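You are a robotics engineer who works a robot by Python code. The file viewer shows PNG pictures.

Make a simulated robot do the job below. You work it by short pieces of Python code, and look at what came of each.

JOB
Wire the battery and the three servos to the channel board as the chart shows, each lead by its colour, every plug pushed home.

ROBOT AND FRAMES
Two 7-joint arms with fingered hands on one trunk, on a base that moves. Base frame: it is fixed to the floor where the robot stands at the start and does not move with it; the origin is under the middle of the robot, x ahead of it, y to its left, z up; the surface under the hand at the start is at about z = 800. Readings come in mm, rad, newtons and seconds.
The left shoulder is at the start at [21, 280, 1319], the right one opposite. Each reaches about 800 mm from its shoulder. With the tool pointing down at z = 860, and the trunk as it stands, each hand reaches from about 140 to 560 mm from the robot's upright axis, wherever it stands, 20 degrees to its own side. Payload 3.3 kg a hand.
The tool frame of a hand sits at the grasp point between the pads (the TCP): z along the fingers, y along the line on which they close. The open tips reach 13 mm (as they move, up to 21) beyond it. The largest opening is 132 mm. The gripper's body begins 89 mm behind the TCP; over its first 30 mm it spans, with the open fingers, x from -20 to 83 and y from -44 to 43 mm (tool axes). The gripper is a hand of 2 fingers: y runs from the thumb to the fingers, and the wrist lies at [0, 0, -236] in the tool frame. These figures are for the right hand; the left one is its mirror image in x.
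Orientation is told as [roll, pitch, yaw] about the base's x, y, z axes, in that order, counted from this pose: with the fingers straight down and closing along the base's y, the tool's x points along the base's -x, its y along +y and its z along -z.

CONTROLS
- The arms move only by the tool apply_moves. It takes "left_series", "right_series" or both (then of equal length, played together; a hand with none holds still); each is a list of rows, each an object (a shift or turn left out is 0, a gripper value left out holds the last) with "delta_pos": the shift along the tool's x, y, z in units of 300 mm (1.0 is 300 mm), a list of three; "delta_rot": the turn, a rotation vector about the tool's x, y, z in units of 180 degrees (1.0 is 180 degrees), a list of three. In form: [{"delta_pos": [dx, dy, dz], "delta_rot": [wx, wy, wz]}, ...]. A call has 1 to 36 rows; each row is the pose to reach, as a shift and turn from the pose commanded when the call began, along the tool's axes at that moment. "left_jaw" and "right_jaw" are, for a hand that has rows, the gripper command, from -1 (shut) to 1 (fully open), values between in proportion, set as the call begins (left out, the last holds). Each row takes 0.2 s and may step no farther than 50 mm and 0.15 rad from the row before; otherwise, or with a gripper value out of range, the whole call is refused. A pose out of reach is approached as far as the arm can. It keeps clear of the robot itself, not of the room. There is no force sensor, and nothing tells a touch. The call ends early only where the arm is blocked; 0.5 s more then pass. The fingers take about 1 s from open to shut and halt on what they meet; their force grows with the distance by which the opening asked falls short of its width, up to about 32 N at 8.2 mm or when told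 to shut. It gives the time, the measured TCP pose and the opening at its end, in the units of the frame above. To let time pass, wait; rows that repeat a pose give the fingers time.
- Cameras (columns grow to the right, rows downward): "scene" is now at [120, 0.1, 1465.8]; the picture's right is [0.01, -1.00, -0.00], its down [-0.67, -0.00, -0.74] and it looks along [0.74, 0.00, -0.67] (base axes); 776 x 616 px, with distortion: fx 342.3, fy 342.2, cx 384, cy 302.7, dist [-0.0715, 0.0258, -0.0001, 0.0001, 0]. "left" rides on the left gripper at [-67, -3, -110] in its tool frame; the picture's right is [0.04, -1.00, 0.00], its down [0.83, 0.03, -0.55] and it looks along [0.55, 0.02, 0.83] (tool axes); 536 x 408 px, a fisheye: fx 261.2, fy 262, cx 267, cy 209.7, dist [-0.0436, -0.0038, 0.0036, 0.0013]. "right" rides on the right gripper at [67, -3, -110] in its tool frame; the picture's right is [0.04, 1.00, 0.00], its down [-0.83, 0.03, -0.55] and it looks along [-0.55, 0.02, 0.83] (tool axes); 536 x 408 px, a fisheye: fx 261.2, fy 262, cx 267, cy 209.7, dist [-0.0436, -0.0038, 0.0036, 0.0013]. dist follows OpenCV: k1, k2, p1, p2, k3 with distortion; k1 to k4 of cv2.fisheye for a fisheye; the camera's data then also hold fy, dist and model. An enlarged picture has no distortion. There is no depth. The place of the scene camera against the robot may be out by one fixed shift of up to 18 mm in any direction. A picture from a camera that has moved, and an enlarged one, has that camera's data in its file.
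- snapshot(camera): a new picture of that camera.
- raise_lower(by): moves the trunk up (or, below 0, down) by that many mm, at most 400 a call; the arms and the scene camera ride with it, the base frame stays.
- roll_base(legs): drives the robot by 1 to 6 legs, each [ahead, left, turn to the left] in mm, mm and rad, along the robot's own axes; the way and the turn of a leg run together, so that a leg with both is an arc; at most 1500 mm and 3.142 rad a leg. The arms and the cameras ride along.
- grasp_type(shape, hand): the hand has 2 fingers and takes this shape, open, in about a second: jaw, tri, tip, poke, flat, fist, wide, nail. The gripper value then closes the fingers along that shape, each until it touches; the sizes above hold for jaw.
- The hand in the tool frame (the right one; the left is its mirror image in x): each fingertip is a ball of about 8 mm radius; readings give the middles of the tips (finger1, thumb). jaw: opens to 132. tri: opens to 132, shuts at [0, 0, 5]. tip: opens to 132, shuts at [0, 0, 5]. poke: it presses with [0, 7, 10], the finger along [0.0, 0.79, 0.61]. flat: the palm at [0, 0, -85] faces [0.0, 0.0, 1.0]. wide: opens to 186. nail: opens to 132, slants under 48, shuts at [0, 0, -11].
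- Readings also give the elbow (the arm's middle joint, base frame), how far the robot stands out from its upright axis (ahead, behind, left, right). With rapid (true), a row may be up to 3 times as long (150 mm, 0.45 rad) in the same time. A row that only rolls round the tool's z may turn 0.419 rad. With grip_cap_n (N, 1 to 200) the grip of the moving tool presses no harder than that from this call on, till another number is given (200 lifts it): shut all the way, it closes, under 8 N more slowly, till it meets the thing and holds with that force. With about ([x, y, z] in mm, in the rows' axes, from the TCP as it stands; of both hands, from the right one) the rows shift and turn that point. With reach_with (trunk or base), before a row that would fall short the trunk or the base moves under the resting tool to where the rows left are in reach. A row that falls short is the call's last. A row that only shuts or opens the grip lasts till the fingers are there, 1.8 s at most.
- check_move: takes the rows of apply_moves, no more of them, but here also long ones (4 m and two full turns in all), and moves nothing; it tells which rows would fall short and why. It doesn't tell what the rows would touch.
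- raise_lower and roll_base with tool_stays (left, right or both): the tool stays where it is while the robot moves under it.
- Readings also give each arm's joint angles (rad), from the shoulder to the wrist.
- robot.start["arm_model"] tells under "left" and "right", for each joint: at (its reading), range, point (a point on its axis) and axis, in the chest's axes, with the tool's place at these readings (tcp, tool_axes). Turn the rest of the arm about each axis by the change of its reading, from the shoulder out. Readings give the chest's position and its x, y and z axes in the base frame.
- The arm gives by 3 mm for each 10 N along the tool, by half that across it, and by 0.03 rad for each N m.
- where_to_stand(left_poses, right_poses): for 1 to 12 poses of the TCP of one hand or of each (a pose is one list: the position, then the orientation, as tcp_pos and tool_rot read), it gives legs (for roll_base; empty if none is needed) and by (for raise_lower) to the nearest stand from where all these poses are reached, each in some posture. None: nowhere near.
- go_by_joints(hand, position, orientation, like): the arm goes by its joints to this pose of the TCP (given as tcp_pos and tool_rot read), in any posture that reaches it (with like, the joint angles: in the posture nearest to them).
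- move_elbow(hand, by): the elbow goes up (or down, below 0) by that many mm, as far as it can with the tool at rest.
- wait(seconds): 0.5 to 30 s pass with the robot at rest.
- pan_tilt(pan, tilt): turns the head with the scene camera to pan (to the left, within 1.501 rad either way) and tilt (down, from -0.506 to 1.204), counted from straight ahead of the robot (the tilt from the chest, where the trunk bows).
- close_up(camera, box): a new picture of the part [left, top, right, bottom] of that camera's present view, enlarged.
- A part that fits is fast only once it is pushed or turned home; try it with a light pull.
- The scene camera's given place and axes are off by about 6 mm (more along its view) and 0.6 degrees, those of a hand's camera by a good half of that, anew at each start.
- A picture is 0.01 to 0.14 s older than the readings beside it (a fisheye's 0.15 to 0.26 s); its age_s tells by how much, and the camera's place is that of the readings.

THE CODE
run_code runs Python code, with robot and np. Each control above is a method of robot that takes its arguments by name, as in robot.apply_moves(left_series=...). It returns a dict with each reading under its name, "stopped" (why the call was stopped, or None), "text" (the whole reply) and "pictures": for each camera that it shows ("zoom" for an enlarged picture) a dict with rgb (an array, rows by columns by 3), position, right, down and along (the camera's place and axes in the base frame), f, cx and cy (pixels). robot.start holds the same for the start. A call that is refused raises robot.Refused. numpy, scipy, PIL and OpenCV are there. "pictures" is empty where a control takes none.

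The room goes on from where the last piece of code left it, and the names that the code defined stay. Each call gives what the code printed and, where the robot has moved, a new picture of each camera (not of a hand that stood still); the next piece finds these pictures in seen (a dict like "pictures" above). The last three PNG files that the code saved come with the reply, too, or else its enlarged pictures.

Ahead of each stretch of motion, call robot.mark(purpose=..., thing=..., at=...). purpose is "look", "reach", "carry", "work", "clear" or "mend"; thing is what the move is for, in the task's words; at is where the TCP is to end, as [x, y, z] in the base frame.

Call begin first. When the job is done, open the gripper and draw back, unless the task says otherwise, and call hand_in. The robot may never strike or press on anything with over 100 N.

Request:
begin()

```text
The code runs in /workdir/runs/start0.
clock: 0.0
left_tcp_pos: [515.4, 236.4, 1000.5]
left_tool_rot: [0.001, -0.001, 0.003]
left_width: 132.0
left_shape: jaw
left_fingertips: [[-0.3, 74.6, 5.0], [0.3, -74.7, 5.3]]
left_joint angles: [0.85, -0.07, -0.051, 1.182, -0.019, -2.025, 1.676]
left_elbow: [254.8, 260.2, 1148.4]
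right_tcp_pos: [447.6, -231.3, 1041.0]
right_tool_rot: [-0.002, 0.003, 0.001]
right_width: 132.0
right_shape: jaw
right_fingertips: [[0.2, 74.3, 5.1], [0.7, -73.8, 4.2]]
right_joint angles: [1.784, 0.403, -1.822, 1.414, -1.433, 0.211, 1.002]
right_elbow: [295.3, -369.0, 1368.2]
trunk travel left (down, up): [-600.0, 161.0]
robot x, y, heading: [0.9, -0.9, -0.0]
stands out: [606.0, 281.0, 335.0, 441.0]
chest position: [6.5, -0.1, 1317.5]
chest axes: [[1.0, 0.0, -0.0095], [0.0, 1.0, 0.0003], [0.0095, -0.0003, 1.0]]
head pan, tilt: [0.005, 0.726]
at 0 s; pictures: scene, right, left
```

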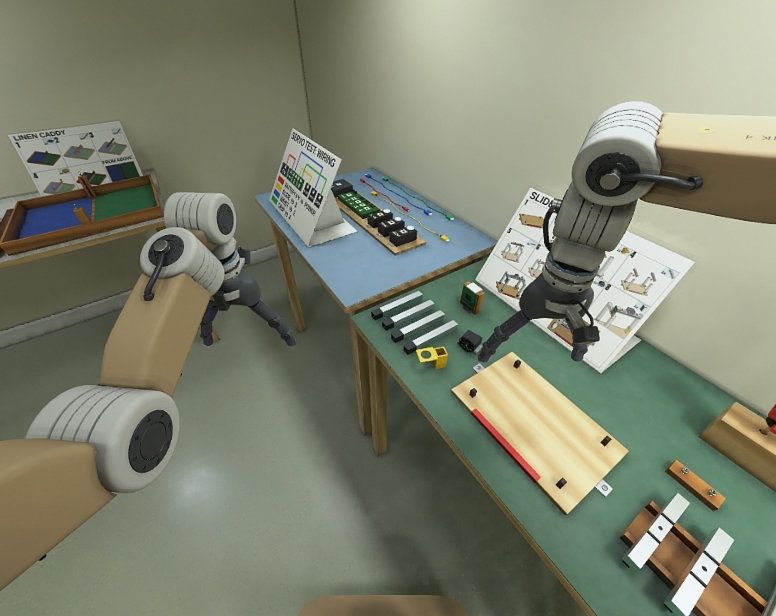

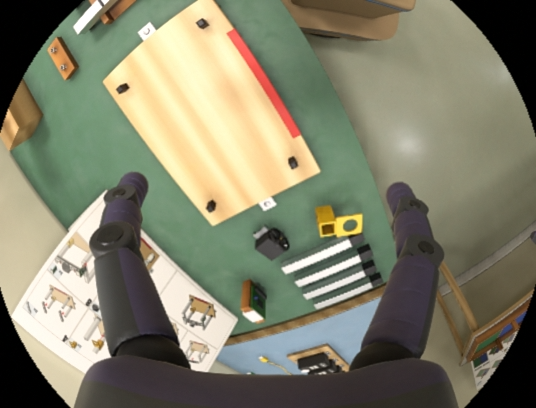

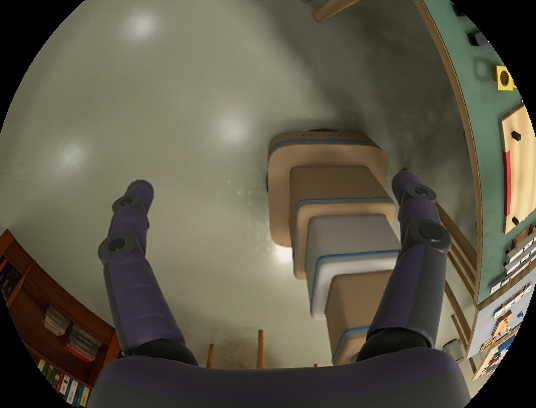

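```python
print(robot.start.keys())
for k,v in robot.start['pictures']['scene'].items():
    if k!='rgb': print(k,v)
r=robot.close_up(camera='scene', box=[250,110,510,316])
print(r['text'])
r=robot.close_up(camera='scene', box=[265,120,365,250])
r=robot.close_up(camera='scene', box=[325,160,465,265])
print(robot.start['arm_model'])
```

```text
dict_keys(['stopped', 'text', 'clock', 'left_tcp_pos', 'left_tool_rot', 'left_width', 'left_shape', 'left_fingertips', 'left_joint angles', 'left_elbow', 'right_tcp_pos', 'right_tool_rot', 'right_width', 'right_shape', 'right_fingertips', 'right_joint angles', 'right_elbow', 'trunk travel left (down, up)', 'robot x, y, heading', 'stands out', 'chest position', 'chest axes', 'head pan, tilt', 'pictures', 'arm_model'])
position [1.2000e+02 1.0000e-01 1.4658e+03]
right [ 5.3e-03 -1.0e+00 -3.0e-04]
down [-0.6674 -0.0033 -0.7447]
along [ 0.7447  0.0042 -0.6674]
f 342.3
cx 384.0
cy 302.7
fy 342.2
dist [-0.0715  0.0258 -0.0001  0.0001  0.    ]
model radial
age_s 0.026
2.90 times; it has an f, cx and cy of its own
{'left': {'at': [0.85032, -0.06929, -0.05044, 1.18229, -0.01955, -2.02493, 1.67534], 'range': [[-1.15192, 2.96706], [-0.40143, 2.56563], [-2.56563, 2.56563], [0.03491, 2.51327], [-1.46608, 1.46608], [-2.00713, 2.00713], [-3.00197, 3.00197]], 'point': [[14.0, 214.6, 0.9], [14.0, 280.6, 0.9], [79.7, 274.6, -56.3], [251.6, 259.0, -168.4], [440.5, 243.4, -104.3], [503.3, 236.9, -72.3], [504.1, 236.8, -127.3]], 'axis': [[0.0, -1.0, 0.0003], [0.6564, 0.0002, 0.7544], [-0.7526, 0.0694, 0.6548], [-0.0852, -0.9963, 0.0077], [-0.4493, 0.0453, 0.8923], [-0.1025, -0.9947, -0.0012], [-0.0143, 0.0003, 0.9999]], 'slides': [False, False, False, False, False, False, False], 'tcp': [506.7, 236.8, -308.6], 'tool_axes': [[-0.9999, -0.0018, -0.0143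], [-0.0018, 1.0, -0.0003], [0.0143, -0.0003, -0.9999]]}, 'right': {'at': [1.78338, 0.40387, -1.82177, 1.41389, -1.43274, 0.21153, 1.00147], 'range': [[-1.15192, 2.96706], [-0.40143, 2.56563], [-2.56563, 2.56563], [0.03491, 2.51327], [-1.46608, 1.46608], [-2.00713, 2.00713], [-3.00197, 3.00197]], 'point': [[14.0, -213.7, 1.0], [14.0, -279.8, 1.0], [92.4, -314.1, 18.4], [287.5, -369.0, 54.2], [421.7, -221.9, 35.1], [435.1, -229.9, -33.9], [435.8, -230.0, -88.9]], 'axis': [[0.0, -1.0, 0.0003], [0.2154, -0.0003, -0.9765], [0.898, -0.3929, 0.1982], [-0.1133, 0.2287, 0.9669], [0.8205, -0.5273, 0.2209], [0.5394, 0.842, 0.0064], [0.013, -0.0007, -0.9999]], 'slides': [False, False, False, False, False, False, False], 'tcp': [438.2, -230.1, -270.2], 'tool_axes': [[-0.9999, 0.0005, -0.013], [0.0005, 1.0, -0.0007], [0.013, -0.0007, -0.9999]]}}
at 0 s; pictures: 002_zoom.png, 003_zoom.png, 004_zoom.png
```

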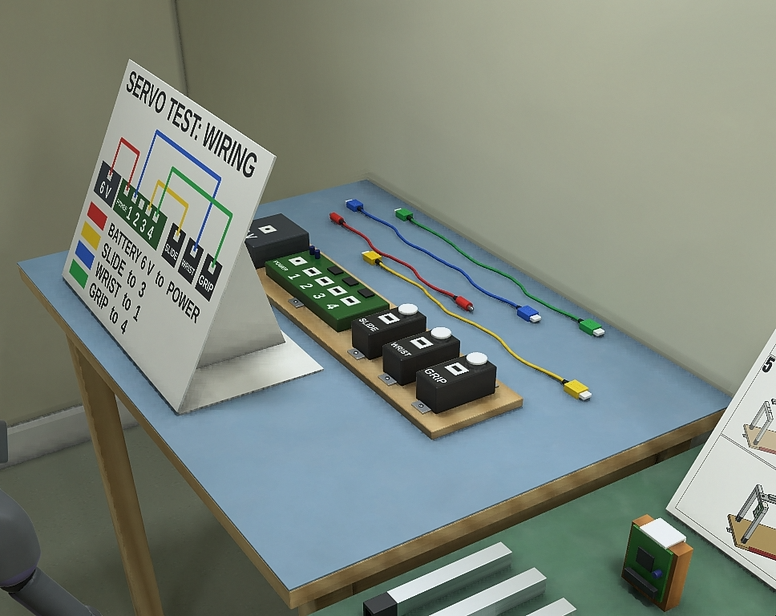

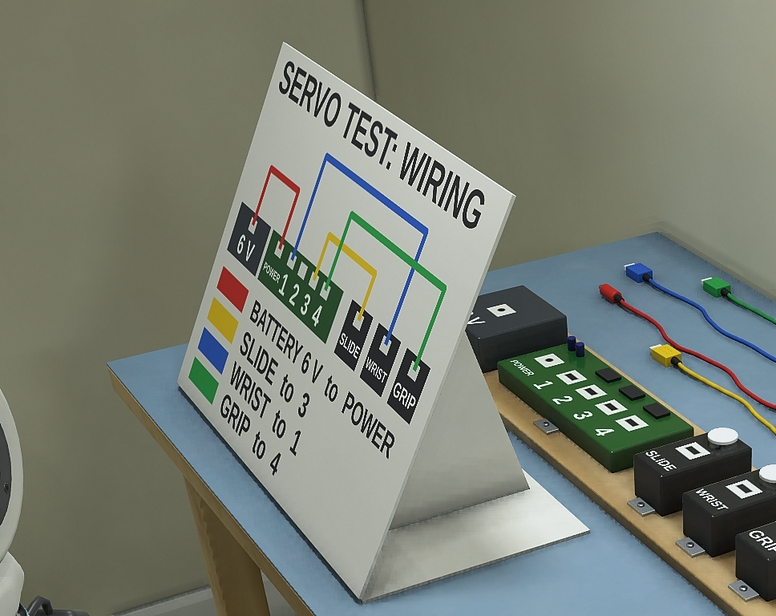

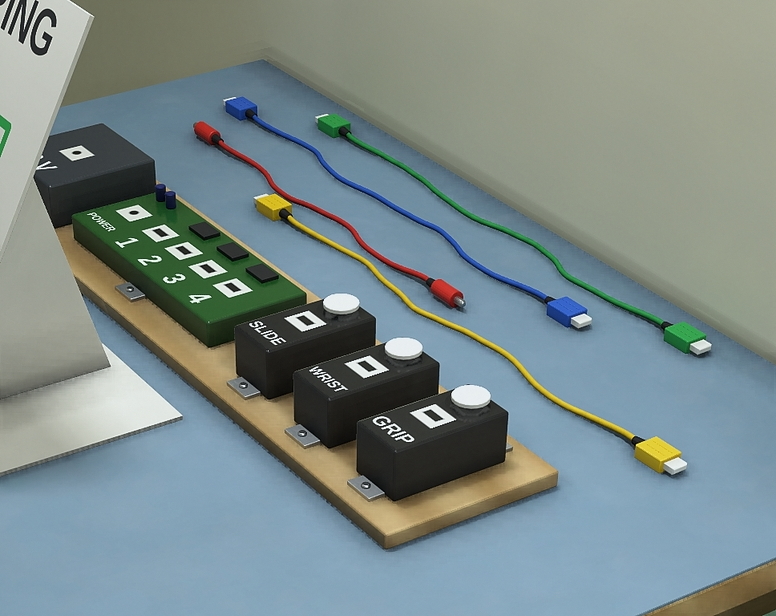

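```python
import cv2, numpy as np
from PIL import Image
np.set_printoptions(precision=1, suppress=True, linewidth=160)
def ray(p,u,v):
    f=p['f']; fy=p.get('fy',f)
    K=np.array([[f,0,p['cx']],[0,fy,p['cy']],[0,0,1.]])
    pt=np.array([[[u,v]]],float)
    if p.get('dist') is not None and len(p['dist'])>0:
        d=np.array(p['dist'],float)
        if p.get('model')=='radial':
            x,y=cv2.undistortPointsIter(pt,K,d,None,None,(3,100,1e-9))[0,0]
        else:
            x,y=cv2.fisheye.undistortPoints(pt,K,d)[0,0]
    else:
        x,y=(u-p['cx'])/f,(v-p['cy'])/fy
    d=np.array(p['right'])*x+np.array(p['down'])*y+np.array(p['along'])
    return np.array(p['position'],float), d/np.linalg.norm(d)
def onz(p,u,v,z):
    o,d=ray(p,u,v); return o+d*(z-o[2])/d[2]
def proj(p,X):
    X=np.atleast_2d(np.array(X,float))-np.array(p['position'])
    c=np.stack([X@np.array(p['right']),X@np.array(p['down']),X@np.array(p['along'])],1)
    f=p['f']; fy=p.get('fy',f)
    K=np.array([[f,0,p['cx']],[0,fy,p['cy']],[0,0,1.]])
    if p.get('dist') is not None and len(p['dist'])>0:
        d=np.array(p['dist'],float)
        if p.get('model')=='radial':
            return cv2.projectPoints(c,np.zeros(3),np.zeros(3),K,d)[0][:,0]
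        return cv2.fisheye.projectPoints(c[None],np.zeros(3),np.zeros(3),K,d)[0][0]
    return np.stack([c[:,0]/c[:,2]*f+p['cx'],c[:,1]/c[:,2]*fy+p['cy']],1)
def tri(obs):
    A=np.zeros((3,3));b=np.zeros(3)
    rs=[ray(*o) for o in obs]
    for o,d in rs:
        M=np.eye(3)-np.outer(d,d);A+=M;b+=M@o
    X=np.linalg.solve(A,b)
    return X,[float(np.linalg.norm(np.cross(X-o,d))) for o,d in rs]
S0=robot.start['pictures']['scene']
Z1=robot.close_up(camera='scene', box=[250,110,510,316])['pictures']['zoom']
Z2=robot.close_up(camera='scene', box=[325,160,465,265])['pictures']['zoom']
print({k:v for k,v in Z1.items() if k!='rgb'})
for n,uv in dict(fl=(19,262),fr=(289,590),br=(733,398),bl=(365,180),chart_fl=(63,277),chart_fr=(178,413),chart_br=(323,371)).items():
    print(n,onz(Z1,*uv,800))
for n,uv in dict(blueA=(242,108),greenA=(334,125),redA=(207,133),yelA=(273,207),redB=(446,293),blueB=(567,312),greenB=(686,337),yelB=(657,455),b1=(386,548),b2=(557,484)).items():
    print(n,onz(Z2,*uv,805))
for n,uv in dict(bat=(76,153),pw=(133,213),c1=(160,233),c4=(232,288),sl=(305,321),wr=(366,366),gr=(432,416)).items():
    print(n,onz(Z2,*uv,840))
for uv in [(350,318),(590,616)]:
    print(onz(S0,*uv,800))
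```

```text
{'position': array([ 120. ,    0.1, 1465.8]), 'right': array([ 0., -1., -0.]), 'down': array([-0.7, -0. , -0.7]), 'along': array([ 0.7,  0. , -0.7]), 'f': 992.4, 'cx': 400.2, 'cy': 576.1, 'age_s': 0.026}
fl [1591.6  600.8  800. ]
fr [841.8 114.2 800. ]
br [1200.4 -412.2  800. ]
bl [1938.3   73.8  800. ]
chart_fl [1539.3  518.8  800. ]
chart_fr [1162.4  279.5  800. ]
chart_br [1263.9  107.3  800. ]
blueA [1808.1   86.2  805. ]
greenA [1769.5    2.5  805. ]
redA [1751.1  115.   805. ]
yelA [1598.4   52.4  805. ]
redB [1445.7  -83.8  805. ]
blueB [1415.3 -173.4  805. ]
greenB [1376.6 -257.5  805. ]
yelB [1211.7 -215.3  805. ]
b1 [1100.3  -31.7  805. ]
b2 [1175.3 -145.2  805. ]
bat [1623.   214.5  840. ]
pw [1508.7  158.1  840. ]
c1 [1473.4  134.6  840. ]
c4 [1382.6   75.8  840. ]
sl [1332.3   22.   840. ]
wr [1267.8  -20.4  840. ]
gr [1201.5  -62.9  840. ]
[798.7  98.4 800. ]
[ 170.5 -303.7  800. ]
at 0 s; pictures: 005_zoom.png, 006_zoom.png
```

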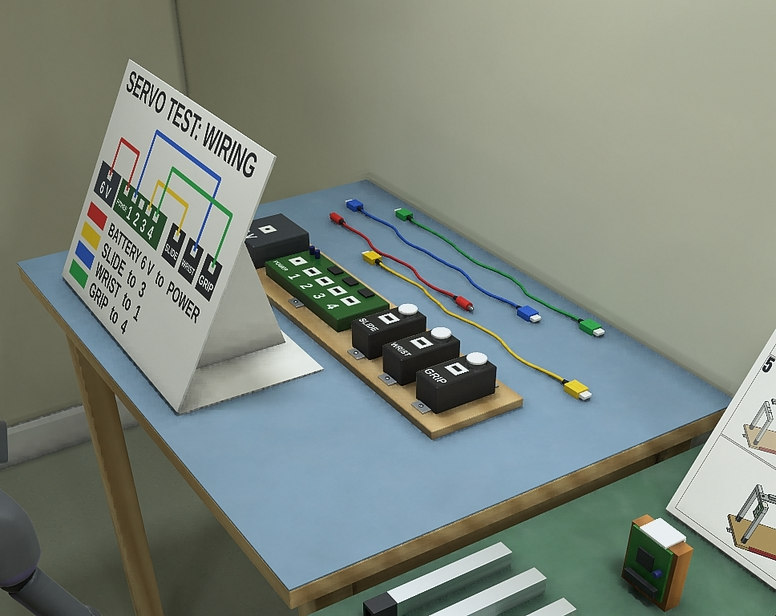

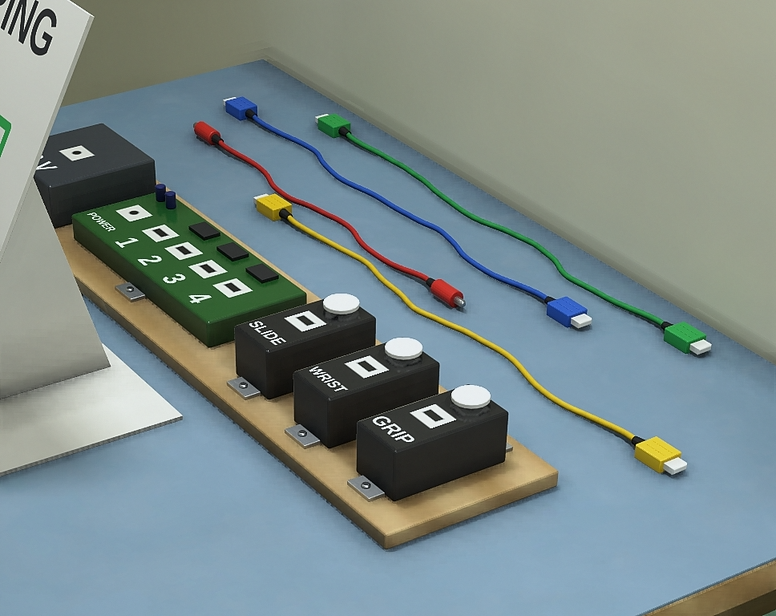

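```python
R0=robot.start['pictures']['right']
print({k:v for k,v in R0.items() if k!='rgb'})
Z3=robot.close_up(camera='right', box=[200,270,400,400])['pictures']['zoom']
print({k:v for k,v in Z3.items() if k!='rgb'})
Z4=robot.close_up(camera='scene', box=[200,200,500,480])['pictures']['zoom']
Z5=robot.close_up(camera='scene', box=[0,60,360,400])['pictures']['zoom']
```

```text
{'position': array([ 380.9, -232. , 1150. ]), 'right': array([-0.,  1., -0.]), 'down': array([0.8, 0. , 0.6]), 'along': array([ 0.6,  0. , -0.8]), 'f': 261.2, 'cx': 267.0, 'cy': 209.7, 'fy': 262.0, 'dist': array([-0., -0.,  0.,  0.]), 'model': 'fisheye', 'age_s': 0.229}
{'position': array([ 380.9, -232. , 1150. ]), 'right': array([-0.,  1., -0.]), 'down': array([0.8, 0. , 0.6]), 'along': array([ 0.6,  0. , -0.8]), 'f': 490.3, 'cx': 165.5, 'cy': -54.3, 'age_s': 0.229}
at 0 s; pictures: 007_zoom.png, 008_zoom.png, 009_zoom.png
```

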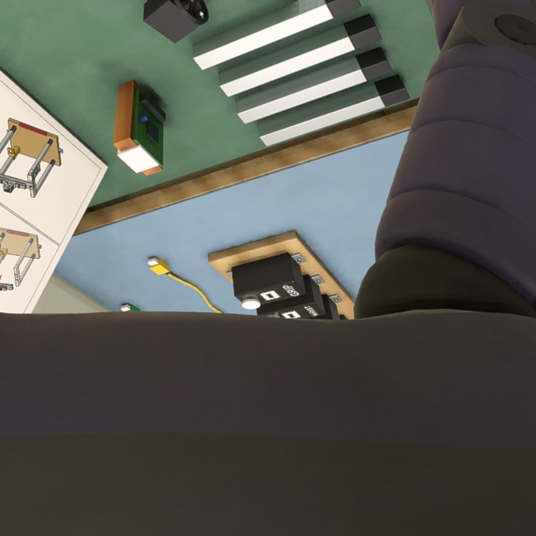

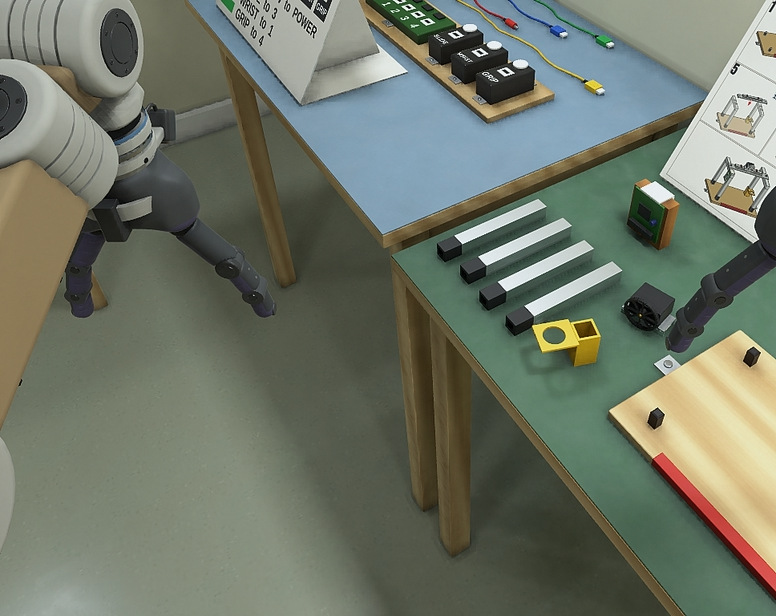

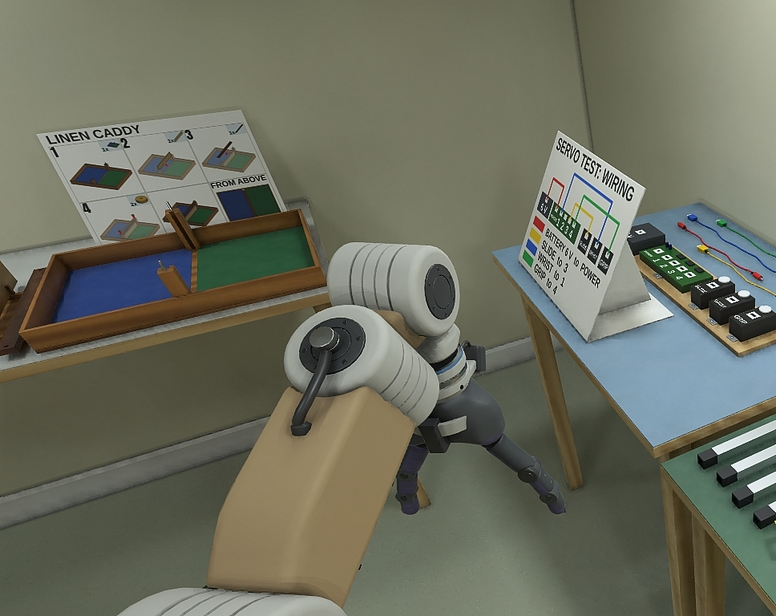

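```python
np.set_printoptions(precision=3, suppress=True, linewidth=160)
print(tri([(Z2,657,455),(Z3,158,266)]))
print(tri([(Z2,432,416),(Z3,270,296)]))
print(tri([(Z2,471,397),(Z3,251,305)]))
print(tri([(Z2,386,540),(Z3,295,234)]))
print(tri([(Z2,557,474),(Z3,209,259)]))
print('legs', onz(Z4,424,510,0), onz(Z4,455,556,0), onz(Z4,287,287,0), onz(Z5,425,505,0), onz(Z4,100,308,0))
for z in (800,830,850,870):
  print(z,[onz(Z1,*uv,z).round() for uv in [(19,262),(289,590),(733,398),(365,180)]])
print('wall base', onz(Z5,0,530,0), onz(Z5,230,440,0), onz(Z5,530,360,0))
print('caddy table', [onz(Z5,*uv,800).round() for uv in [(0,372),(325,290),(310,200)]])
```

```text
(array([1221.907, -214.089,  792.788]), [6.353929245331172, 6.353929245330852])
(array([1167.849,  -57.485,  852.523]), [7.023596757613899, 7.023596757613784])
(array([1183.902,  -82.828,  857.5  ]), [6.7070911206988315, 6.707091120698784])
(array([1087.674,  -27.675,  809.681]), [8.84642847031537, 8.8464284703154])
(array([1172.762, -140.307,  805.469]), [8.59000920723902, 8.590009207238719])
legs [858.438  88.544   0.   ] [762.986  22.207   0.   ] [1495.106  494.406    0.   ] [1422.287  979.838    0.   ] [1416.041  979.273    0.   ]
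800 [array([1592.,  601.,  800.]), array([842., 114., 800.]), array([1200., -412.,  800.]), array([1938.,   74.,  800.])]
830 [array([1525.,  574.,  830.]), array([809., 109., 830.]), array([1152., -394.,  830.]), array([1856.,   71.,  830.])]
850 [array([1481.,  556.,  850.]), array([788., 106., 850.]), array([1119., -381.,  850.]), array([1802.,   68.,  850.])]
870 [array([1437.,  538.,  870.]), array([766., 102., 870.]), array([1087., -369.,  870.]), array([1747.,   66.,  870.])]
wall base [1310.201 2287.407    0.   ] [1738.792 1823.334    0.   ] [2265.176  838.651    0.   ]
caddy table [array([1049., 1395.,  800.]), array([1381.,  932.,  800.]), array([1954., 1268.,  800.])]
at 0 s; pictures: none, as the robot has not moved
```

```python
np.set_printoptions(precision=1, suppress=True, linewidth=160)
L0=robot.start['pictures']['left']
ZL=robot.close_up(camera='left', box=[230,100,430,380])['pictures']['zoom']
ZB=robot.close_up(camera='scene', box=[250,480,520,616])['pictures']['zoom']
for zt in (800,840):
    O=onz(Z1,289,590,zt); FL=onz(Z1,19,262,zt); U=(FL-O)/np.linalg.norm(FL-O); V=np.array([U[1],-U[0],0])
    def uv(X): return np.array([(X-O)@U,(X-O)@V,X[2]-zt])
    print(zt,O,np.degrees(np.arctan2(U[1],U[0])),'FL',uv(FL),'BR',uv(onz(Z1,733,398,zt)),'BL',uv(onz(Z1,365,180,zt)))
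    cr=uv(onz(Z1,178,413,zt)); cl=uv(onz(Z1,63,277,zt)); cb=uv(onz(Z1,323,371,zt))
    print(cr,cl,cb)
    for px,uu in (((278,141),cr[0]),((129,60),cl[0])):
        o,d=ray(Z1,*px); t=(uu-(o-O)@U)/(d@U); print('top',uv(o+t*d))
    print('legs',uv(onz(Z4,424,510,0)),uv(onz(Z4,287,287,0)),uv(onz(Z4,455,556,0)))
print(robot.where_to_stand(right_poses=[[1330,-250,850,0,0,0]]))
```

```text
800 [841.8 114.2 800. ] 32.97744845838676 FL [893.8   0.   -0. ] BR [ 14.3 636.8   0. ] BL [897.9 630.8   0. ]
[358.9  36.    0. ] [805.3  40.4   0. ] [350.4 235.6   0. ]
top [358.9 201.3 293.5]
top [805.3 199.  279.1]
legs [   0.    30.6 -800. ] [ 755.    36.7 -800. ] [-116.2   34.3 -800. ]
840 [798.4 107.4 840. ] 32.97744845838675 FL [840.1   0.    0. ] BR [ 13.4 598.5   0. ] BL [843.9 592.9   0. ]
[337.4  33.8   0. ] [757.   37.9   0. ] [329.3 221.5   0. ]
top [337.4 189.2 275.8]
top [757.  187.1 262.3]
legs [  40.1   48.5 -840. ] [ 795.1   54.6 -840. ] [ -76.1   52.2 -840. ]
{'stopped': None, 'text': 'legs: [[1050.0, 450.0, 0.0], [0.0, 0.0, 0.262]]\nby: -200.0', 'legs': [[1050.0, 450.0, 0.0], [0.0, 0.0, 0.262]], 'by': -200.0, 'pictures': {}}
at 0 s; pictures: scene, 010_zoom.png, 011_zoom.png
```

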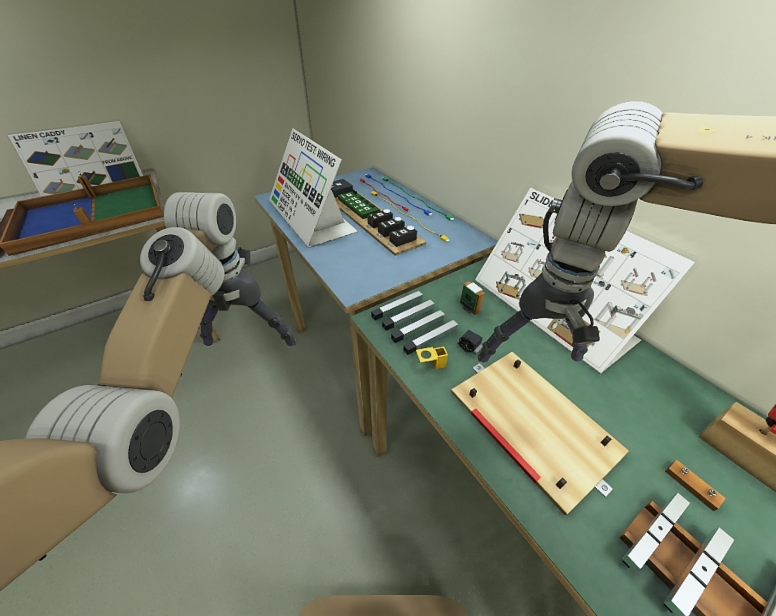

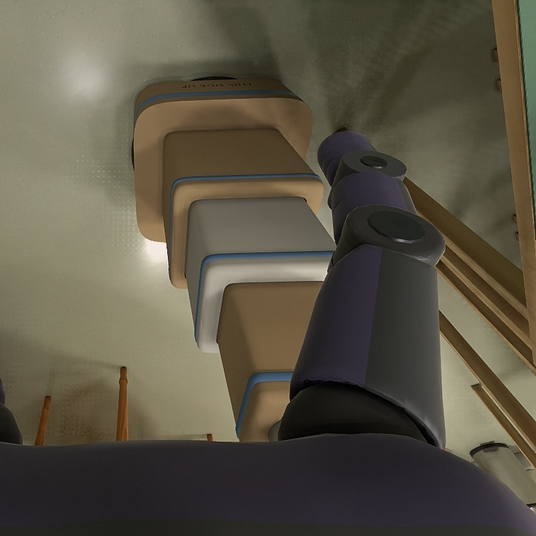

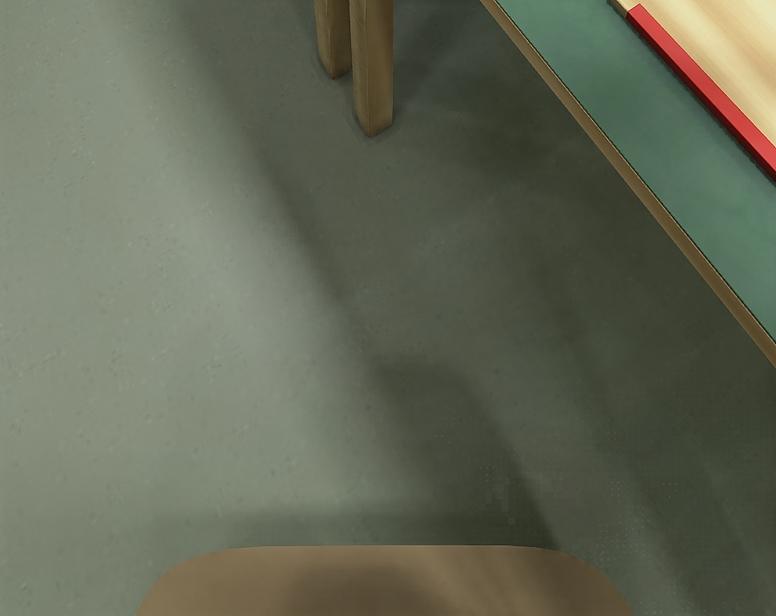

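```python
print(ZL['position'])
for z in (150,200,250,300):
    print(z,'scene',onz(ZB,388,546,z),onz(ZB,140,612,z),onz(ZB,632,612,z),'left',onz(ZL,220,100,z),onz(ZL,135,180,z),onz(ZL,145,240,z),onz(ZL,312,125,z))
def onx(p,u,v,x):
    o,d=ray(p,u,v); return o+d*(x-o[0])/d[0]
# symmetric assumption: front face corners symmetric about y=0
def sym(p,a,b):
    o,d1=ray(p,*a); o,d2=ray(p,*b)
    # same x: o+t1 d1, o+t2 d2 ; y sum zero
    k=d1[0]/d2[0]; t1=-2*o[1]/(d1[1]+k*d2[1]); return o+t1*d1,o+t1*k*d2
print(sym(ZL,(163,132),(279,129)))
print(sym(ZL,(170,180),(324,177)))
print(sym(ZL,(188,202),(306,198)))
print(sym(ZL,(200,258),(340,254)))
```

```text
[ 583.2  234.9 1112.8]
150 scene [268.2  -1.6 150. ] [216.5 249.9 150. ] [ 219.1 -249.3  150. ] left [239.8   3.2 150. ] [-14.7 250.6 150. ] [-271.7  223.4  150. ] [ 154.1 -272.6  150. ]
200 scene [262.5  -1.5 200. ] [212.8 240.4 200. ] [ 215.4 -239.9  200. ] left [257.6  15.2 200. ] [ 16.3 249.8 200. ] [-227.3  224.   200. ] [ 176.4 -246.3  200. ]
250 scene [256.9  -1.5 250. ] [209.2 230.9 250. ] [ 211.6 -230.4  250. ] left [275.5  27.3 250. ] [ 47.4 249.  250. ] [-182.9  224.6  250. ] [ 198.7 -219.9  250. ]
300 scene [251.3  -1.4 300. ] [205.5 221.4 300. ] [ 207.8 -220.9  300. ] left [293.3  39.3 300. ] [ 78.4 248.1 300. ] [-138.5  225.2  300. ] [ 221.  -193.6  300. ]
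(array([160.8, 164. , 176.3]), array([ 160.8, -164. ,  184.3]))
(array([166.1, 167.8, 446. ]), array([ 166.1, -167.8,  454.6]))
(array([125.9, 129.8, 476.2]), array([ 125.9, -129.8,  475.1]))
(array([113.8, 128.2, 638.4]), array([ 113.8, -128.2,  638.1]))
at 0 s; pictures: none, as the robot has not moved
```

```python
def diag(p,u,v):
    o,d=ray(p,u,v); t=(o[1]-o[0])/(d[0]-d[1]); return o+t*d
for uv_ in [(163,132),(170,180),(172,200),(188,202),(200,258),(200,275),(222,286),(246,380),(243,400),(240,430)]:
    print(uv_,diag(ZL,*uv_))
ZL2=robot.close_up(camera='left', box=[290,250,410,380])['pictures']['zoom']
ZR2=robot.close_up(camera='scene', box=[470,90,776,380])['pictures']['zoom']
ZP=robot.close_up(camera='scene', box=[385,205,460,260])['pictures']['zoom']
from scipy.spatial.transform import Rotation as Rot
AM=robot.start['arm_model']
def fk_chest(side,q):
    m=AM[side]; R=np.eye(3); t=np.zeros(3); pts=[]; axs=[]
    for i in range(7):
        p=np.array(m['point'][i]); a=np.array(m['axis'][i]); a=a/np.linalg.norm(a)
        pts.append(R@p+t); axs.append(R@a)
        Ri=Rot.from_rotvec(a*(q[i]-m['at'][i])).as_matrix()
        t=t+R@(p-Ri@p); R=R@Ri
    return R@np.array(m['tcp'])+t, R@np.array(m['tool_axes']).T, np.array(pts), np.array(axs)
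np.set_printoptions(precision=2, suppress=True, linewidth=160)
for s in ('left','right'):
    p,R,pts,axs=fk_chest(s,np.zeros(7)); print(s,p,'\n',R,'\n',np.hstack([pts,axs]))
```

```text
(163, 132) [164.6 164.6 184.8]
(170, 180) [168.1 168.1 449.3]
(172, 200) [171.4 171.4 530.9]
(188, 202) [131.  131.  483.3]
(200, 258) [132.4 132.4 657.2]
(200, 275) [140.5 140.5 704.6]
(222, 286) [ 97.1  97.1 691.4]
(246, 380) [ 99.9  99.9 857.4]
(243, 400) [114.3 114.3 889.9]
(240, 430) [130.2 130.2 929.8]
left [  17.59  280.38 -795.45] 
 [[ 0.  1.  0.]
 [ 1. -0. -0.]
 [-0.  0. -1.]] 
 [[  14.    214.6     0.9     0.     -1.      0.  ]
 [  14.01  280.6     0.89    1.     -0.      0.  ]
 [  14.37  280.64  -86.42   -0.      0.      1.  ]
 [  43.58  280.55 -290.15    0.     -1.      0.  ]
 [  16.1   280.55 -488.35    1.      0.      0.  ]
 [  16.46  280.54 -559.13   -0.     -1.      0.  ]
 [  16.73  280.44 -614.13   -0.      0.      1.  ]]
right [  17.63 -279.94 -795.23] 
 [[-0.  1.  0.]
 [ 1.  0. -0.]
 [-0.  0. -1.]] 
 [[  14.   -213.7     1.      0.     -1.      0.  ]
 [  13.98 -279.8     1.02   -1.     -0.     -0.  ]
 [  14.47 -279.81  -86.3     0.     -0.     -1.  ]
 [  43.69 -279.81 -290.03    0.     -1.      0.  ]
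 [  16.25 -279.83 -488.17   -1.     -0.     -0.  ]
 [  16.6  -279.9  -558.91    0.     -1.      0.  ]
 [  16.81 -279.85 -613.92    0.     -0.     -1.  ]]
at 0 s; pictures: 014_zoom.png, 015_zoom.png, 016_zoom.png
```

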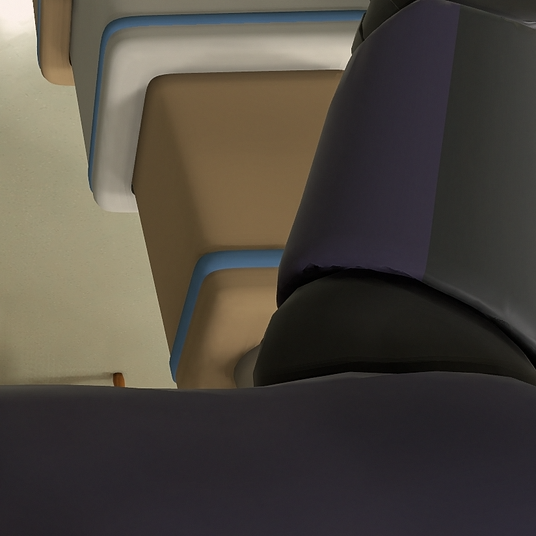

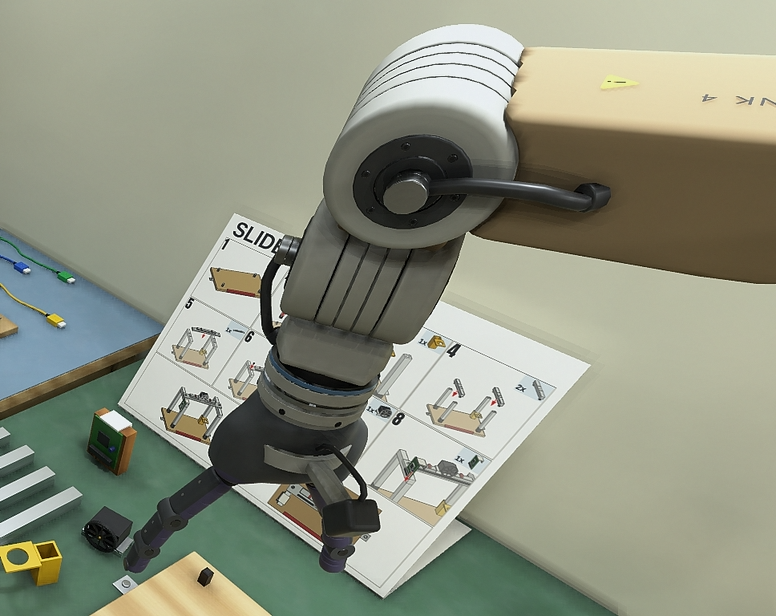

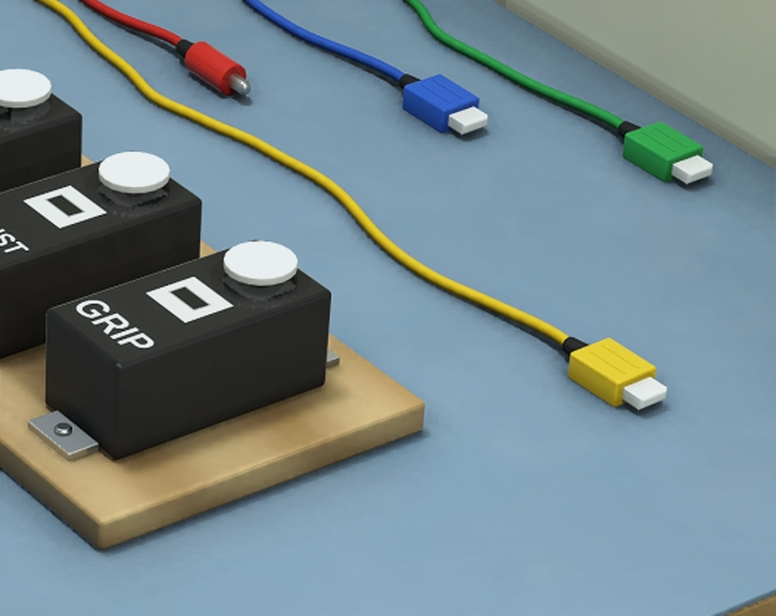

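```python
ZW=robot.close_up(camera='scene', box=[225,100,385,290])['pictures']['zoom']
ZW2=robot.close_up(camera='scene', box=[440,200,540,290])['pictures']['zoom']
ZW3=robot.close_up(camera='scene', box=[0,240,160,370])['pictures']['zoom']
```

```text
at 0 s; pictures: 017_zoom.png, 018_zoom.png, 019_zoom.png
```

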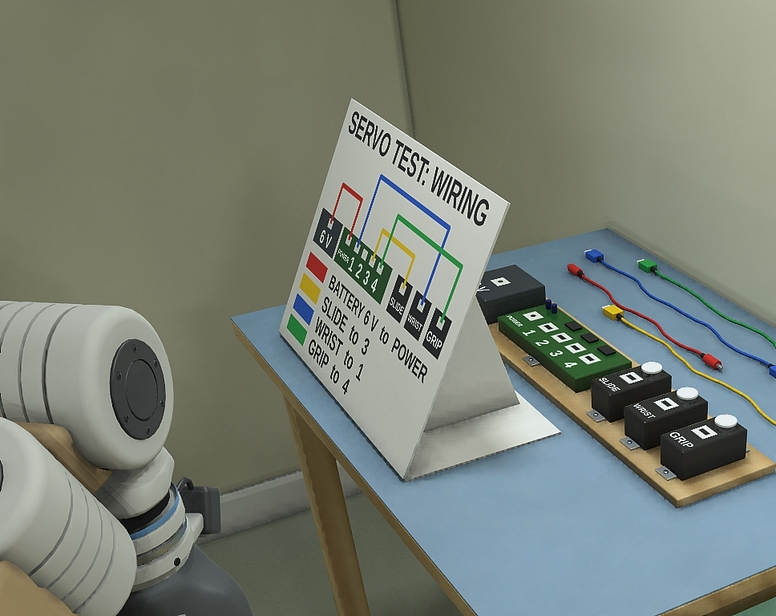

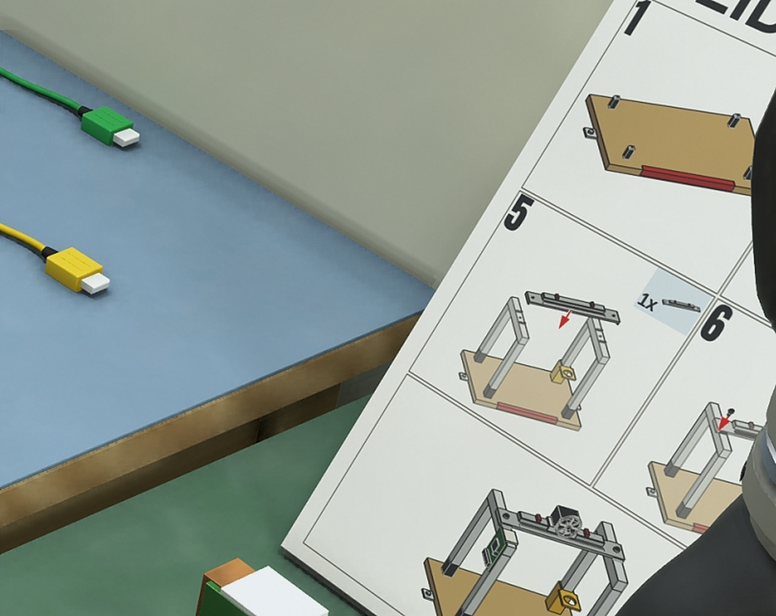

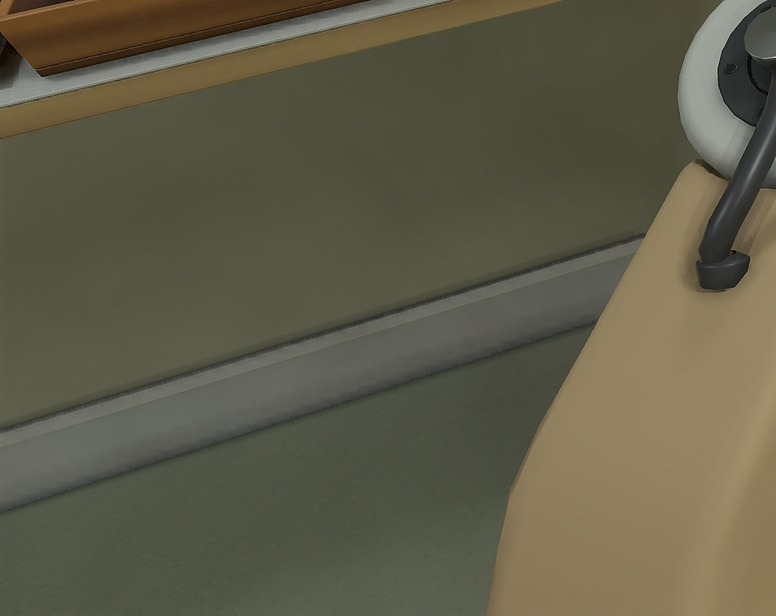

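```python
zt=840; O=onz(Z1,289,590,zt); O[2]=0; ang=np.radians(33); U=np.array([np.cos(ang),np.sin(ang),0]); V=np.array([U[1],-U[0],0]); Zv=np.array([0,0,1.])
def uvz(X): X=np.array(X,float); return np.stack([(X-O)@U,(X-O)@V,X[...,2]],-1)
def W(u,v,z): return O+u*U+v*V+z*Zv
print(O)
print('skirting',uvz(onz(ZW3,0,513,0)),uvz(onz(ZW3,595,323,0)),uvz(onz(ZW,222,535,0)),uvz(onz(ZW,305,510,0)))
for uw in (1530,1560,1600):
  for px in [(397,0),(412,135)]:
    o,d=ray(ZW,*px); t=(uw-(o-O)@U)/(d@U); print('corner',uvz(o+t*d))
print('caddy', [uvz(onz(Z5,*p,800)).round() for p in [(0,372),(325,290),(310,200)]], uvz(onz(Z5,425,505,0)))
P={}
for n,p in dict(blueA=(242,108),greenA=(334,125),redA=(207,133),yelA=(273,207),redB=(446,293),blueB=(567,312),greenB=(686,337),yelB=(657,455)).items():
    P[n]=uvz(onz(Z2,*p,846)); print(n,P[n])
for n,(p,z) in dict(bat=((76,153),888),pw=((133,213),872),c1=((160,233),872),c2=((183,251),872),c3=((207,269),872),c4=((232,288),872),sl=((305,321),892),wr=((366,366),892),gr=((432,416),892)).items():
    P[n]=uvz(onz(Z2,*p,z)); print(n,P[n])
# heights from vertical edges
def vh(p,a,b,z0):
    X=onz(p,*a,z0); o,d=ray(p,*b); t=((X-o)[:2]@d[:2])/(d[:2]@d[:2]); return (o+t*d)[2]
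zb=vh(ZP,(101,550),(100,523),840); print('board top',zb, 'servo top',vh(ZP,(115,458),(118,365),zb),'chan',vh(Z2,(213,346),(211,321),zb),'bat',vh(Z2,(53,226),(50,199),zb),'plug',vh(ZP,(617,405),(617,381),840))
print([uvz(onz(ZP,*p,850)) for p in [(570,356),(610,339),(656,366),(617,381)]])
print([uvz(onz(ZP,*p,848)) for p in [(625,386),(650,377),(666,388),(641,398)]])
```

```text
[798.39 107.39   0.  ]
skirting [ 1621.24 -1498.78     0.  ] [1624.15 -861.52    0.  ] [1640.75   -0.51    0.  ] [1635.84  199.05    0.  ]
corner [1530.    565.97 1050.42]
corner [1530.    559.63  818.89]
corner [1560.    577.72 1044.65]
corner [1560.    571.3   809.89]
corner [1600.    593.4  1036.94]
corner [1600.    586.86  797.9 ]
caddy [array([ 911., -943.,  800.]), array([ 938., -375.,  800.]), array([1601., -343.,  800.])] [ 998.41 -391.9     0.  ]
blueA [744.55 515.16 846.  ]
greenA [671.41 561.25 846.  ]
redA [714.37 463.37 846.  ]
yelA [562.29 434.57 846.  ]
redB [372.6  463.74 846.  ]
blueB [302.87 518.7  846.  ]
greenB [229.49 565.01 846.  ]
yelB [121.31 447.64 846.  ]
bat [644.24 310.3  888.  ]
pw [559.39 312.4  872.  ]
c1 [519.15 312.87 872.  ]
c2 [484.66 312.5  872.  ]
c3 [450.88 312.74 872.  ]
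c4 [416.5  312.78 872.  ]
sl [315.79 309.02 892.  ]
wr [245.06 309.47 892.  ]
gr [172.87 309.03 892.  ]
board top 850.1074936648937 servo top 884.4095835096078 chan 868.6632586711434 bat 871.3261282027914 plug 849.0858794946787
[array([131.72, 438.5 , 850.  ]), array([132.91, 456.89, 850.  ]), array([111.29, 458.52, 850.  ]), array([111.05, 441.42, 850.  ])]
[array([109.6 , 443.95, 848.  ]), array([109.44, 454.65, 848.  ]), array([101.29, 454.57, 848.  ]), array([100.99, 443.51, 848.  ])]
at 0 s; pictures: none, as the robot has not moved
```

```python
import time
def rod(a,t):
    c,s=np.cos(t),np.sin(t); x,y,z=a; C=1-c
    return np.array([[c+x*x*C,x*y*C-z*s,x*z*C+y*s],[y*x*C+z*s,c+y*y*C,y*z*C-x*s],[z*x*C-y*s,z*y*C+x*s,c+z*z*C]])
ZER={}
for s in ('left','right'):
    p,R,pts,axs=fk_chest(s,np.zeros(7)); u_,_,vt=np.linalg.svd(R); ZER[s]=(p,u_@vt,pts,axs)
LIM=np.array(AM['right']['range'])
def fk(q,side='right'):
    p0,R0_,pts0,axs0=ZER[side]; R=np.eye(3); t=np.zeros(3); pts=np.zeros((7,3)); axs=np.zeros((7,3))
    for i in range(7):
        pts[i]=R@pts0[i]+t; axs[i]=R@axs0[i]
        Ri=rod(axs0[i],q[i]); t=t+R@(pts0[i]-Ri@pts0[i]); R=R@Ri
    return R@p0+t,R@R0_,pts,axs
def rv(R): return cv2.Rodrigues(np.ascontiguousarray(R))[0].ravel()
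def ik(p,R,q0,side='right',it=60,marg=0.03):
    q=np.array(q0,float)
    for k in range(it):
        pp,RR,pts,axs=fk(q,side)
        e=np.r_[(p-pp)/300,rv(R@RR.T)]
        if np.abs(e).max()<3e-4: return q,True
        J=np.vstack([np.cross(axs,pp-pts).T/300,axs.T])
        dq=J.T@np.linalg.solve(J@J.T+1e-3*np.eye(6),e)
        at=((q<=LIM[:,0]+marg+1e-9)&(dq<0))|((q>=LIM[:,1]-marg-1e-9)&(dq>0))
        if at.any():
            J[:,at]=0; dq=J.T@np.linalg.solve(J@J.T+1e-3*np.eye(6),e)
        m=np.abs(dq).max()
        if m>0.4: dq*=0.4/m
        q=np.clip(q+dq,LIM[:,0]+marg,LIM[:,1]-marg)
    return q,False
def chest_of(ua,va,psi,dz):
    h=ang-np.radians(psi); Rc=rod([0,0,1],h)@rod([0,1,0],0.0095); return W(ua,va,1317.5+dz)+Rc@np.array([6.5,0,0]),Rc
CH=dict(u0=335,u1=760,vf=34,vt=190,zt=1116,vb=225); WALL=612
def d_chart(X):
    Q=uvz(X); du=np.maximum(0,np.maximum(CH['u0']-Q[:,0],Q[:,0]-CH['u1']))
    T=np.array([[CH['vf'],840],[CH['vt'],CH['zt']],[CH['vt']+5,840]],float); p=Q[:,1:]; ds=[];ins=np.ones(len(p),bool)
    for i in range(3):
        a,b=T[i],T[(i+1)%3]; t=np.clip((p-a)@(b-a)/((b-a)@(b-a)),0,1); ds.append(np.linalg.norm(p-a-t[:,None]*(b-a),axis=1))
        ins&=((b-a)[0]*(p-a)[:,1]-(b-a)[1]*(p-a)[:,0])<=0
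    d=np.min(ds,0); d[ins]=0
    return np.hypot(du,d)
def spheres(q,C,Rc,side='right'):
    pp,RR,pts,axs=fk(q,side); S=[]
    for t in np.linspace(0,1,6): S.append(np.r_[pts[1]*(1-t)+pts[3]*t,62])
    for t in np.linspace(0.25,1,5): S.append(np.r_[pts[3]*(1-t)+pts[4]*t,55])
    S.append(np.r_[pts[5],52])
    sx=1 if side=='right' else -1
    for l,r in (([0,0,-190],40),([0,0,-150],40),([0,20,-110],26),([0,-20,-110],26),([66*sx,0,-110],22)): S.append(np.r_[pp+RR@np.array(l),r])
    S=np.array(S); S[:,:3]=S[:,:3]@Rc.T+C; return S
def clear(q,C,Rc):
    S=spheres(q,C,Rc); Q=uvz(S[:,:3])
    return (d_chart(S[:,:3])-S[:,3]).min(),(WALL-Q[:,1]-S[:,3]).min(),(Q[:,2]-840-S[:,3]).min()
def frame(z,x):
    z=np.array(z,float); z/=np.linalg.norm(z); x=np.array(x,float); x=x-z*(x@z); x/=np.linalg.norm(x); return np.stack([x,np.cross(z,x),z],1)
def pickR(a,th,roll=0):
    th=np.radians(th); R=frame(np.cos(th)*a-np.sin(th)*Zv,Zv)
    s=np.sign(a@U); return rod(a,np.radians(roll)*np.sign(np.cross(a,R[:,2])@V))@R
def insR(w,th):  # w: horizontal direction toward the wrist
    th=np.radians(th); return frame(-np.sin(th)*w-np.cos(th)*Zv,w)
rng=np.random.default_rng(0)
def sols(p,R,C,Rc,n=14):
    pc=Rc.T@(p-C); Rr=Rc.T@R; out=[]
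    for k in range(n):
        q0=np.array([rng.uniform(-.5,2.5),rng.uniform(0.5,2),rng.uniform(-2.3,1),rng.uniform(.3,1.8),0,rng.uniform(-1,1),rng.uniform(-2,2)])
        q,ok=ik(pc,Rr,q0,it=40)
        if ok: out.append(q)
    return out
for k,z in dict(bat=871,pw=869,c1=869,c2=869,c3=869,c4=869,sl=884,wr=884,gr=884).items():
    px=dict(bat=(76,153),pw=(133,213),c1=(160,233),c2=(183,251),c3=(207,269),c4=(232,288),sl=(305,321),wr=(366,366),gr=(432,416))[k]
    P[k]=uvz(onz(Z2,*px,z)); print(k,P[k])
def poses(th):
    D={}
    for k in ('yelA','redA','blueA','greenA'): D[k]=(W(*P[k]),pickR(U,th,10 if 'green' in k else 0))
    for k in ('yelB','redB','blueB','greenB'): D[k]=(W(*P[k]),pickR(-U,th,10 if 'green' in k else 0))
    for k in ('bat','pw','c1','c3','c4','sl','wr','gr'): D[k]=(W(*P[k])+15*Zv,insR(V,th))
    return D
t0=time.time()
for st in [(400,-135,0,0)]:
  C,Rc=chest_of(*st)
  for k,(p,R) in poses(42).items():
    ss=sols(p,R,C,Rc)
    if not ss: print(k,'none'); continue
    sc=[min(clear(q,C,Rc)[0],200*np.minimum(q-LIM[:,0],LIM[:,1]-q).min()) for q in ss]; q=ss[int(np.argmax(sc))]
    print(k,len(ss),q,np.array(clear(q,C,Rc)).round(),uvz(Rc@fk(q)[2][3]+C).round())
print(time.time()-t0)
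```

```text
bat [681.66 327.65 871.  ]
pw [565.39 315.39 869.  ]
c1 [524.94 315.86 869.  ]
c2 [490.28 315.49 869.  ]
c3 [456.33 315.73 869.  ]
c4 [421.77 315.77 869.  ]
sl [328.94 317.23 884.  ]
wr [257.22 317.68 884.  ]
gr [184.02 317.23 884.  ]
yelA 7 [-0.93  0.46  0.77  1.57 -0.68  0.18  2.04] [ 53. 125.  54.] [ 230.  292. 1152.]
redA 11 [ 0.79  0.38  1.92  1.17  1.28 -1.49 -1.6 ] [16. 92. 54.] [ 598.  278. 1127.]
blueA 13 [-0.    0.65  0.96  0.8  -1.09 -0.31  1.55] [39. 42. 54.] [ 435.  339. 1100.]
greenA 13 [-0.66  1.06  0.08  1.1  -0.08  0.34  2.46] [99. 18. 49.] [ 356.  399. 1190.]
yelB 9 [-0.28  1.4  -1.54  1.43 -0.58 -0.03  0.01] [123. 107.  54.] [ 400.  427. 1244.]
redB 6 [1.13 0.52 2.41 1.35 0.58 0.53 1.15] [71. 96. 54.] [ 632.  305. 1195.]
blueB 11 [ 0.82  1.23 -2.31  1.03 -0.99  0.35 -0.11] [114.  41.  54.] [ 492.  413. 1225.]
greenB 14 [ 0.3   1.3  -1.83  0.93 -0.91  0.17 -0.12] [112.  14.  49.] [ 443.  418. 1218.]
bat 4 [ 1.    1.08 -1.6   0.75 -1.28  0.89 -1.99] [112.  74.  62.] [ 557.  387. 1228.]
pw 8 [-0.23  1.46 -0.51  1.44 -0.92  0.71 -1.74] [130.  81.  60.] [ 433.  432. 1267.]
c1 7 [ 0.1   1.61 -1.18  1.57 -0.49  0.77 -1.57] [138.  85.  60.] [ 433.  437. 1304.]
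c3 7 [-0.26  1.7  -1.21  1.66 -0.06  0.77 -1.51] [142.  86.  60.] [ 433.  437. 1326.]
c4 11 [-0.28  1.7  -1.34  1.67  0.09  0.76 -1.53] [143.  85.  60.] [ 430.  437. 1327.]
sl 10 [-0.4   1.67 -1.65  1.63  0.49  0.77 -1.56] [141.  84.  75.] [ 419.  437. 1320.]
wr 10 [-0.38  1.51 -1.99  1.45  0.86  0.76 -1.49] [133.  83.  75.] [ 393.  434. 1282.]
gr 8 [-0.86  1.28 -1.71  1.13  1.14  0.77 -1.36] [124.  83.  75.] [ 334.  416. 1250.]
2.599721670150757
at 0 s; pictures: none, as the robot has not moved
```

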